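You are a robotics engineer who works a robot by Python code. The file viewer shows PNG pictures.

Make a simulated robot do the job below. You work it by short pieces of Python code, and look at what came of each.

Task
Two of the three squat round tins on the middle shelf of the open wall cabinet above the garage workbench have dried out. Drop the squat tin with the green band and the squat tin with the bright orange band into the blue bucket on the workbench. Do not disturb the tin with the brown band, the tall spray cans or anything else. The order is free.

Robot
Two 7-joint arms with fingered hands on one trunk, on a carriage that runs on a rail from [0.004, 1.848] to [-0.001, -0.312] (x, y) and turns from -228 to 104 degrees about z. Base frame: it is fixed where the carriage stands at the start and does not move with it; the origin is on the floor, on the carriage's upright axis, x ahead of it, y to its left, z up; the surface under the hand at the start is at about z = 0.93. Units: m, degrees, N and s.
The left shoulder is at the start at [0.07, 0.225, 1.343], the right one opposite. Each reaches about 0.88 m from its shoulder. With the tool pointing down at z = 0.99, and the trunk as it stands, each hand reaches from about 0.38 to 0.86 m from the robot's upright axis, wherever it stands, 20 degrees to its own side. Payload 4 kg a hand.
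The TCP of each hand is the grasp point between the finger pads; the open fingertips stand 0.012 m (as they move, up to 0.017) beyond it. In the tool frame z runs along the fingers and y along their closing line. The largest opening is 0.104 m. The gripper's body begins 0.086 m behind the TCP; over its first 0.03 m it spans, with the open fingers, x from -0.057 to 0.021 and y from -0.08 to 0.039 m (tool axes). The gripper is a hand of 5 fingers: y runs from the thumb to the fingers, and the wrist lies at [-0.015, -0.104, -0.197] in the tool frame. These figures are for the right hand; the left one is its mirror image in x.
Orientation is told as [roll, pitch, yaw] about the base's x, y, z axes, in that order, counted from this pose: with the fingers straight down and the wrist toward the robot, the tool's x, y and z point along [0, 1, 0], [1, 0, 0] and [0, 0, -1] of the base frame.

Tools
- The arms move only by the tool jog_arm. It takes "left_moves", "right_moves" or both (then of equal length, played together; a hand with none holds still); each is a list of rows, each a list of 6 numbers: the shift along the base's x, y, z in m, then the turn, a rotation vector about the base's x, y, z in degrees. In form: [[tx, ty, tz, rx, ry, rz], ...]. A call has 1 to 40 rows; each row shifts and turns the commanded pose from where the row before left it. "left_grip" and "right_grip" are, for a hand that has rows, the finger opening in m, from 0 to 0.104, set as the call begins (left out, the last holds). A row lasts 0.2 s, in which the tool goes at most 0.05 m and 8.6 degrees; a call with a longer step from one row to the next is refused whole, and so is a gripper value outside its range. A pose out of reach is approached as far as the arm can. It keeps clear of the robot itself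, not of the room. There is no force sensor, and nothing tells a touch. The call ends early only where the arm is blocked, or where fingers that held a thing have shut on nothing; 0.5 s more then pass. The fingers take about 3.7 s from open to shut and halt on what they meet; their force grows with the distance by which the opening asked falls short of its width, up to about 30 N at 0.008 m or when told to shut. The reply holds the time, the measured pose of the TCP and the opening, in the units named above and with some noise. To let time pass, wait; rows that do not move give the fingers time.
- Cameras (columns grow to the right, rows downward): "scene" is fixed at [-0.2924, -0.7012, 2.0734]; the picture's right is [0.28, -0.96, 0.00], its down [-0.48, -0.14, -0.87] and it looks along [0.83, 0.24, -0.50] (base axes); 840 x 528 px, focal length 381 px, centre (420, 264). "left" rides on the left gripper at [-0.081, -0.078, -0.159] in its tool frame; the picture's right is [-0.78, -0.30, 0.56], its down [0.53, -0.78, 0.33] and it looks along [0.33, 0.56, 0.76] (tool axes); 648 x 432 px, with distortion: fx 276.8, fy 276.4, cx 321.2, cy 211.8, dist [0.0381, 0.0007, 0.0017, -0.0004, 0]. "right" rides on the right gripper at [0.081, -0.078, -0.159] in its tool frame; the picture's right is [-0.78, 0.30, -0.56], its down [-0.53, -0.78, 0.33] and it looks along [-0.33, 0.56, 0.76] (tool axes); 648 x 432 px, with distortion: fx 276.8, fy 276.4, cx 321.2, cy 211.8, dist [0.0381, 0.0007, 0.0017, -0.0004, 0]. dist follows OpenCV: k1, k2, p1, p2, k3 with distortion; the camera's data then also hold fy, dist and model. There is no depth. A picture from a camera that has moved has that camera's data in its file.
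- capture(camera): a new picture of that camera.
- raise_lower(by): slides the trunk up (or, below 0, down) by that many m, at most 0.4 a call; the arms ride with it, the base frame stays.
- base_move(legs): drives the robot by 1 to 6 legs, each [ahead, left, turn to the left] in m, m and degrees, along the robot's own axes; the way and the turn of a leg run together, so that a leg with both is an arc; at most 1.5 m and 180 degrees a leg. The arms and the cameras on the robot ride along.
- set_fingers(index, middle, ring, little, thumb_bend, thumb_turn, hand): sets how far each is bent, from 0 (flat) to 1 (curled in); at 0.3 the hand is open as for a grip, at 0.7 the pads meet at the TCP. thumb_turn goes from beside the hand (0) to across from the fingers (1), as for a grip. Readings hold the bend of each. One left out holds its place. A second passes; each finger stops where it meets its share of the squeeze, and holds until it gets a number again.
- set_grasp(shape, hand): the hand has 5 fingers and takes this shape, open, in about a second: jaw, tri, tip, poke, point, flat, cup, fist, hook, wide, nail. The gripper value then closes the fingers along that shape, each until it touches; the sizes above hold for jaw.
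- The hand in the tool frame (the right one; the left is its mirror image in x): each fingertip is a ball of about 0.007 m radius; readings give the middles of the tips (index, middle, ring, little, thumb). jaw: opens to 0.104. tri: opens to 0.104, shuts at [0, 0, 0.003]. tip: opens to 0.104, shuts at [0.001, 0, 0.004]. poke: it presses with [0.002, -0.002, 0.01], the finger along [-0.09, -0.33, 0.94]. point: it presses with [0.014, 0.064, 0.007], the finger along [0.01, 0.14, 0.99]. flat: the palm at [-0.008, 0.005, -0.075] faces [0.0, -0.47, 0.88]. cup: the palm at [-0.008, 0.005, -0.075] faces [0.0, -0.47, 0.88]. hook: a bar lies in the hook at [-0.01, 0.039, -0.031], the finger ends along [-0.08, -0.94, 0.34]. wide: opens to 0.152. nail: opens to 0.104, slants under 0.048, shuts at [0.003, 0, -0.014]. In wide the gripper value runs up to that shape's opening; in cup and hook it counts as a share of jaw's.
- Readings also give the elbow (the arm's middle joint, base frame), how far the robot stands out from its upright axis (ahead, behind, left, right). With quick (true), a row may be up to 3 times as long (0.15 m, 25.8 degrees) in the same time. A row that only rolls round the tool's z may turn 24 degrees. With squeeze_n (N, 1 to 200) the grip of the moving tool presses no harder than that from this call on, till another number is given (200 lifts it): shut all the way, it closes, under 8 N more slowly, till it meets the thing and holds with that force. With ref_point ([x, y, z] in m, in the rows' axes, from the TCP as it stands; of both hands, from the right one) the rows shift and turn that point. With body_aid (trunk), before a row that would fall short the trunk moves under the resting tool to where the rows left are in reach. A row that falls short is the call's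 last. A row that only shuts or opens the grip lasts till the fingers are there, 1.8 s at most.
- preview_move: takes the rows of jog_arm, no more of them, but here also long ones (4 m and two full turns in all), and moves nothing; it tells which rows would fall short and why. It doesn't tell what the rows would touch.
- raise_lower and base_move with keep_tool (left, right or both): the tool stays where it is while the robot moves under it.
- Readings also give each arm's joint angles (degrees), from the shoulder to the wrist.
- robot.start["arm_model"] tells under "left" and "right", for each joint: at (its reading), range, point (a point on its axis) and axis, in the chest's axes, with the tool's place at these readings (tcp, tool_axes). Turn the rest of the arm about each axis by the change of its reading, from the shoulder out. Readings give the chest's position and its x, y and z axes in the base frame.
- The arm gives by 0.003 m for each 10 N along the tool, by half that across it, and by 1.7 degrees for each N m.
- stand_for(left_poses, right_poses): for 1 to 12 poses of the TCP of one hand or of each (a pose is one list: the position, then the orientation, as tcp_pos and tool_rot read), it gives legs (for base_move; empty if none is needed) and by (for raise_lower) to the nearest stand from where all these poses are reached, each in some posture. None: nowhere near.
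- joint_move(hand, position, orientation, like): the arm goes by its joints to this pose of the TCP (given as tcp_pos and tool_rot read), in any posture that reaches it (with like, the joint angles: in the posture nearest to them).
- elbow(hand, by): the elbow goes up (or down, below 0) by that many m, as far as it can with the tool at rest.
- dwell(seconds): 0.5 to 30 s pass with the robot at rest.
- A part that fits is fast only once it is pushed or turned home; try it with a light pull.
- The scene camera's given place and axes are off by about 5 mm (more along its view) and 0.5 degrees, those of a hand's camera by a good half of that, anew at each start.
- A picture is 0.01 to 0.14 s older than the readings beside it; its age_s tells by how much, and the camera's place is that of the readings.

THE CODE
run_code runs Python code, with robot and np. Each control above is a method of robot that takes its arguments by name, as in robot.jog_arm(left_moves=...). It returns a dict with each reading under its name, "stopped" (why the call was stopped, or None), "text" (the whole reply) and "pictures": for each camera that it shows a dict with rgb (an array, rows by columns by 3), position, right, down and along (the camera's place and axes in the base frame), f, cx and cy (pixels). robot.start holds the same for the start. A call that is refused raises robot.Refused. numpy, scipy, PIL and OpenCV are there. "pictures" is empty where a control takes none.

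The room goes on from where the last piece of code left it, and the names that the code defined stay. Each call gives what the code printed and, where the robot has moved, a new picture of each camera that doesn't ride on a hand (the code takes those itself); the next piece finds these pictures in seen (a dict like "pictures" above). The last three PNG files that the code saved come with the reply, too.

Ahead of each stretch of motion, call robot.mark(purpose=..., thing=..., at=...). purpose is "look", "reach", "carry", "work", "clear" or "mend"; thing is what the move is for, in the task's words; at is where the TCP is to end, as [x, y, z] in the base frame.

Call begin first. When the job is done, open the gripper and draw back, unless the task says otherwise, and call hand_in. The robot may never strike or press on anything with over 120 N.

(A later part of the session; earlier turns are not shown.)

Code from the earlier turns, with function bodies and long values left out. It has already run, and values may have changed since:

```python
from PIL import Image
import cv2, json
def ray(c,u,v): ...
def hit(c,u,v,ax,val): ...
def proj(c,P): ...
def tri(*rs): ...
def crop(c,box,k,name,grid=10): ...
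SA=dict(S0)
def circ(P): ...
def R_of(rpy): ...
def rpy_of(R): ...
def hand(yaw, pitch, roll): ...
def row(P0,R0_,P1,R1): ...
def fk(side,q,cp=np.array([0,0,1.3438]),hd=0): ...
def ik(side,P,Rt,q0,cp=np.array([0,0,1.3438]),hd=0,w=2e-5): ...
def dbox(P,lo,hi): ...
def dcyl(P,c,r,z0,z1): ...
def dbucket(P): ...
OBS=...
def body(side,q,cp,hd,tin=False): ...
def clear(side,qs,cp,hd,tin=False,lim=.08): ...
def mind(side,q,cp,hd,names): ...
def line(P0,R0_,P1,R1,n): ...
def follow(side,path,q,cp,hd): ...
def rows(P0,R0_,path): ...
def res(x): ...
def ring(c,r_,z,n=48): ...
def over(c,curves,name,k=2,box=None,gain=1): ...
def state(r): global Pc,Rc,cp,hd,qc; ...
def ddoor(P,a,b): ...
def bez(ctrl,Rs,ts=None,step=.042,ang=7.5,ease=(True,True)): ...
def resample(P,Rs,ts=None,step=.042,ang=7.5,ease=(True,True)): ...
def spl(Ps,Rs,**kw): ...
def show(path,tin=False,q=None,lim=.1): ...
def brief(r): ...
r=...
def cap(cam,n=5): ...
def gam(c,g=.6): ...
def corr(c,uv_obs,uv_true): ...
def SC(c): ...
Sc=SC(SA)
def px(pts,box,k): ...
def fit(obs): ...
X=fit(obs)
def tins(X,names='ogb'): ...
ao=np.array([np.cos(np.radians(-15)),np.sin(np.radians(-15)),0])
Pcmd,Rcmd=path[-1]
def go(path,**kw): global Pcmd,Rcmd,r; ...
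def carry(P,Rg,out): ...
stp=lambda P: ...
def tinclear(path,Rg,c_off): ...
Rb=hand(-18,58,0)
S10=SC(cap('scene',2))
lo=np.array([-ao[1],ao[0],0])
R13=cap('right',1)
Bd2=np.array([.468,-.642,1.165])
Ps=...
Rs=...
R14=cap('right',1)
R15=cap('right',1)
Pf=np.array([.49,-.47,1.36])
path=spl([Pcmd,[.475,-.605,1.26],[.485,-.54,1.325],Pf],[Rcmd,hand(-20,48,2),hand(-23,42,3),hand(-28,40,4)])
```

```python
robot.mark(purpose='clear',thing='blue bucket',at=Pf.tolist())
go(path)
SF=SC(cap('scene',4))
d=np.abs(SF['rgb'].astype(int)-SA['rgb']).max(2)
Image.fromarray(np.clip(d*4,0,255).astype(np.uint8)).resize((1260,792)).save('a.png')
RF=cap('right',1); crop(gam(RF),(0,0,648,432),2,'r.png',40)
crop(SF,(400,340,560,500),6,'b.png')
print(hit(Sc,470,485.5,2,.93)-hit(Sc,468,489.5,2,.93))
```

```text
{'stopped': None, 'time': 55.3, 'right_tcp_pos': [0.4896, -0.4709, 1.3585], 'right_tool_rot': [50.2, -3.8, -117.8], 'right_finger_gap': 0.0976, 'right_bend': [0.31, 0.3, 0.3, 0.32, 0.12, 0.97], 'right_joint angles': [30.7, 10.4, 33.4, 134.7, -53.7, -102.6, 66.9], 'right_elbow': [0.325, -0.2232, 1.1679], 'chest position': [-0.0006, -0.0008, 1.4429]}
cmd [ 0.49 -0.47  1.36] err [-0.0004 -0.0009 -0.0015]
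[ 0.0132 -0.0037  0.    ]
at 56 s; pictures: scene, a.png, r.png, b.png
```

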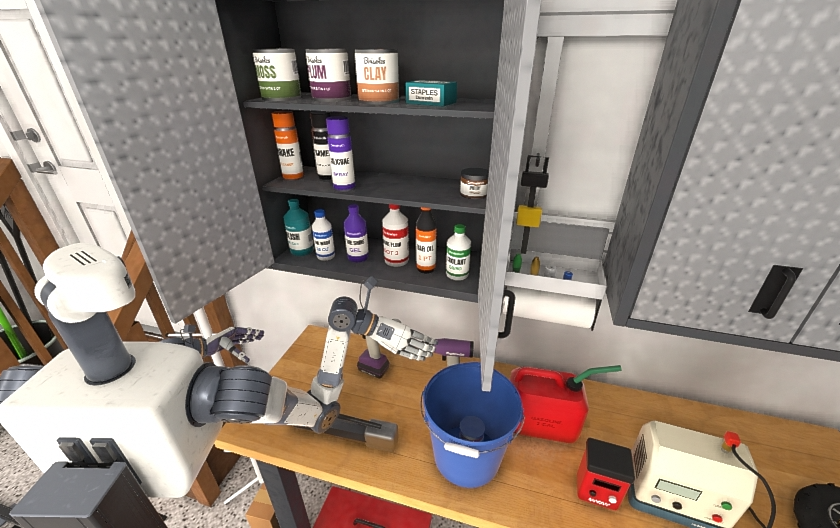

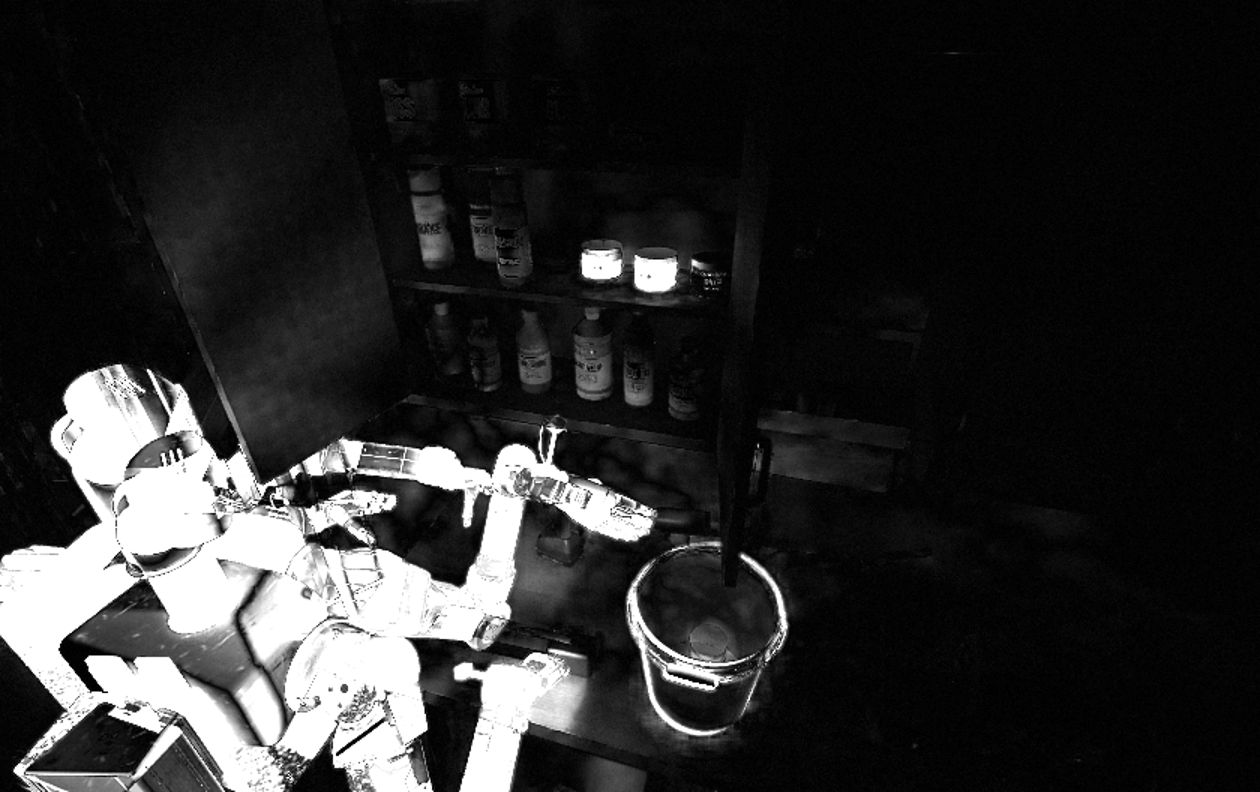

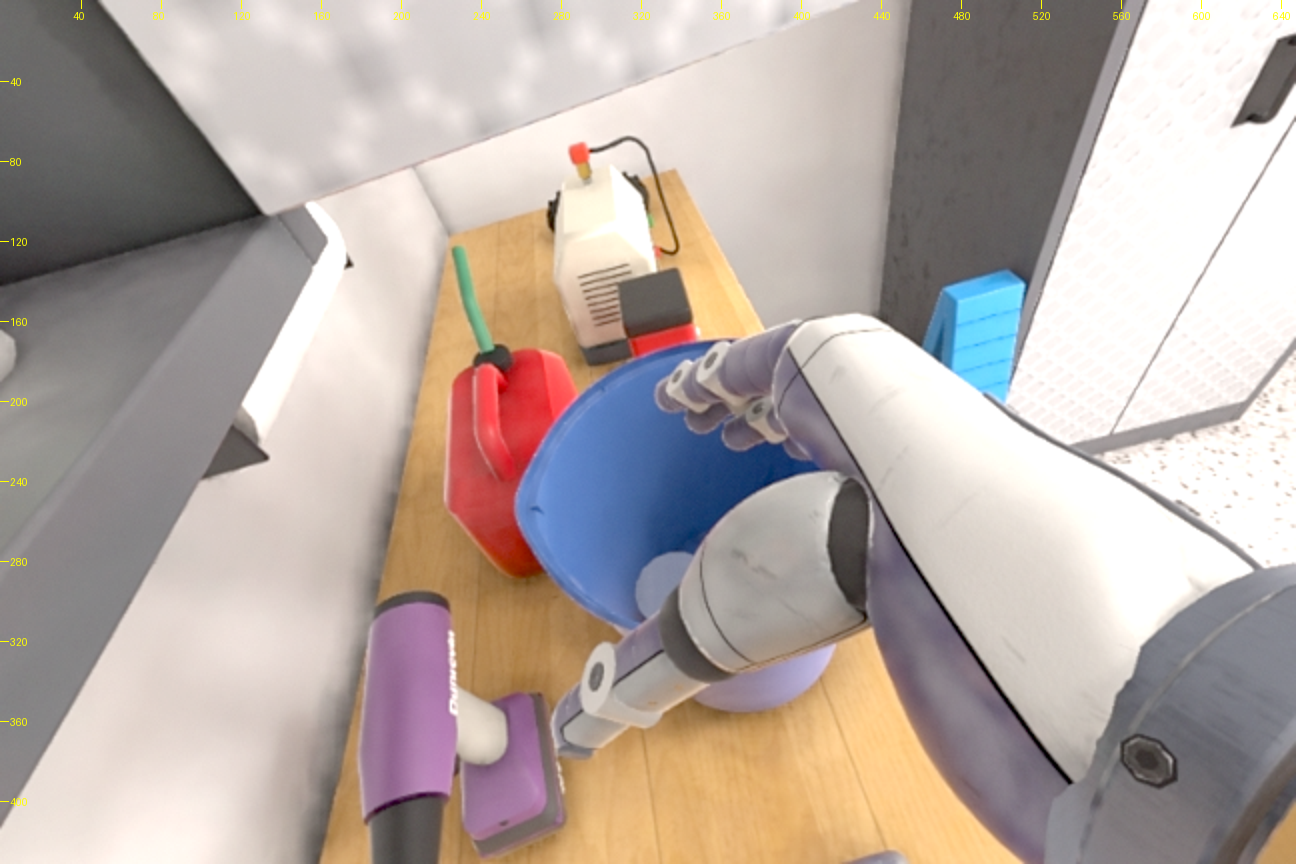

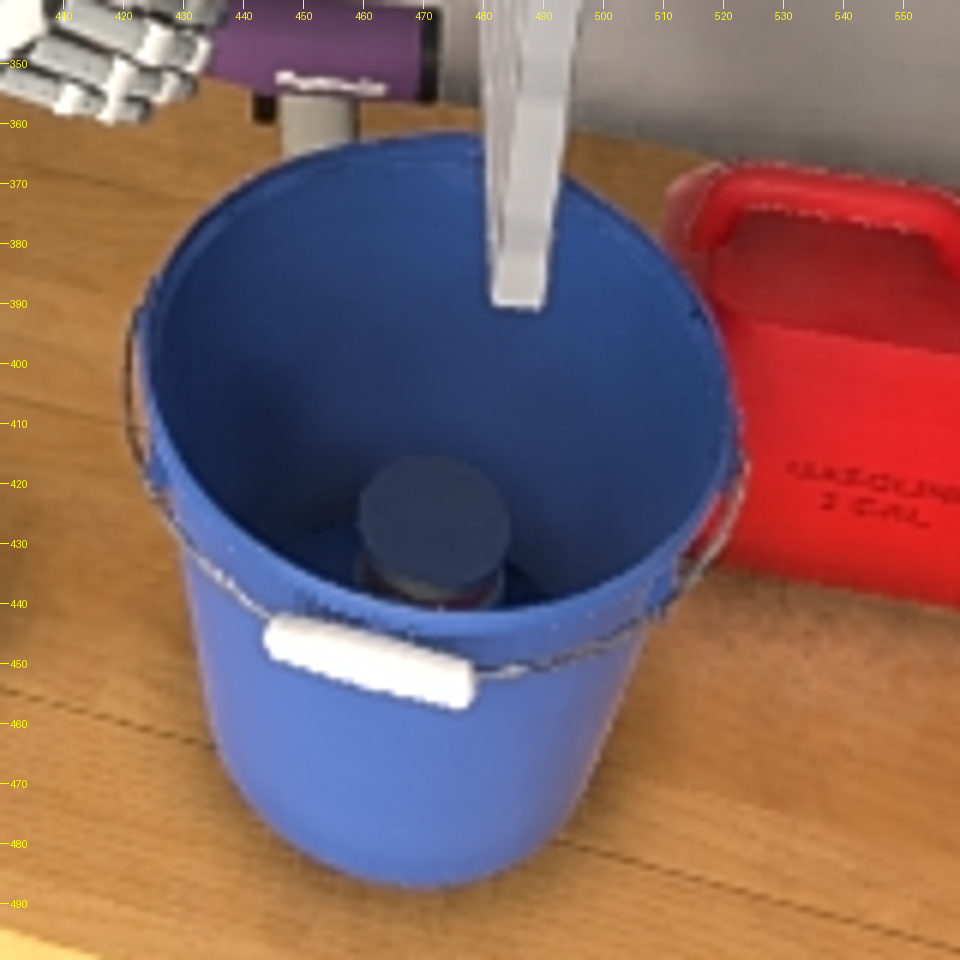

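```python
def shift(a,b,box):
    A=cv2.cvtColor(a[box[1]:box[3],box[0]:box[2]].copy(),cv2.COLOR_RGB2GRAY).astype(np.float32);B=cv2.cvtColor(b[box[1]:box[3],box[0]:box[2]].copy(),cv2.COLOR_RGB2GRAY).astype(np.float32)
    c,w=cv2.findTransformECC(A,B,np.eye(2,3,dtype=np.float32),cv2.MOTION_TRANSLATION,(3,100,1e-6),None,1);return round(c,4),w[:,2]
for n,b in dict(brown=(456,165,485,201),label=(465,178,484,195),purple=(324,112,358,194)).items(): print(n,shift(SA['rgb'],SF['rgb'],b),shift(SA['rgb'],S10['rgb'],b))
Image.fromarray(np.hstack([SA['rgb'][160:205,450:495],SF['rgb'][160:205,450:495]])).resize((1080,540),Image.BICUBIC).save('a.png')
```

```text
brown (0.9888, array([0.0081, 0.0497], dtype=float32)) (0.9876, array([-0.0479,  0.0166], dtype=float32))
label (0.9797, array([-0.0333,  0.0222], dtype=float32)) (0.9802, array([-0.0469,  0.0241], dtype=float32))
purple (0.9988, array([-0.0244, -0.0136], dtype=float32)) (0.9988, array([-0.013 , -0.0178], dtype=float32))
at 56 s; pictures: a.png
```

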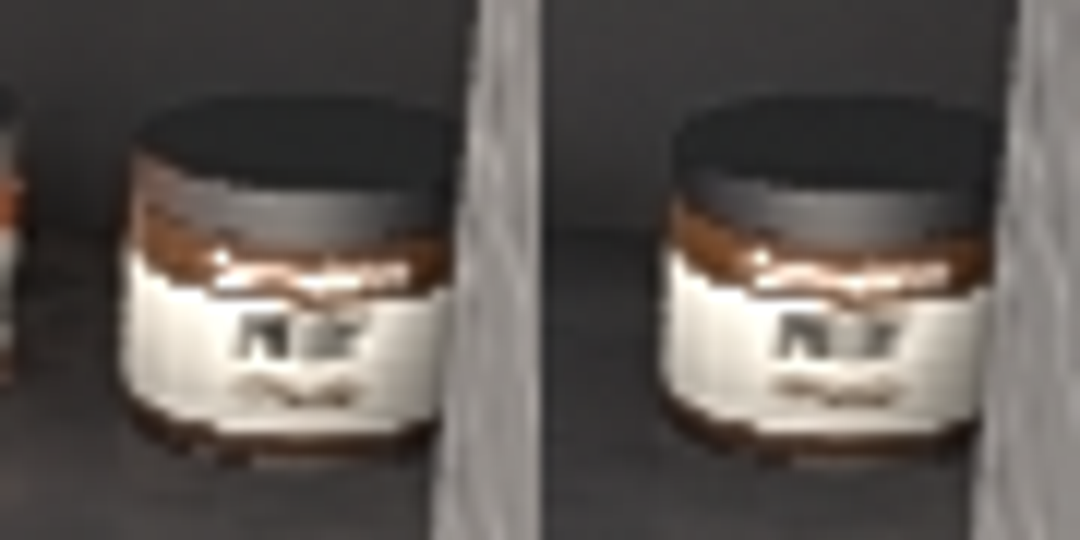

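Request:
hand_in()

```text
Handed in.
```

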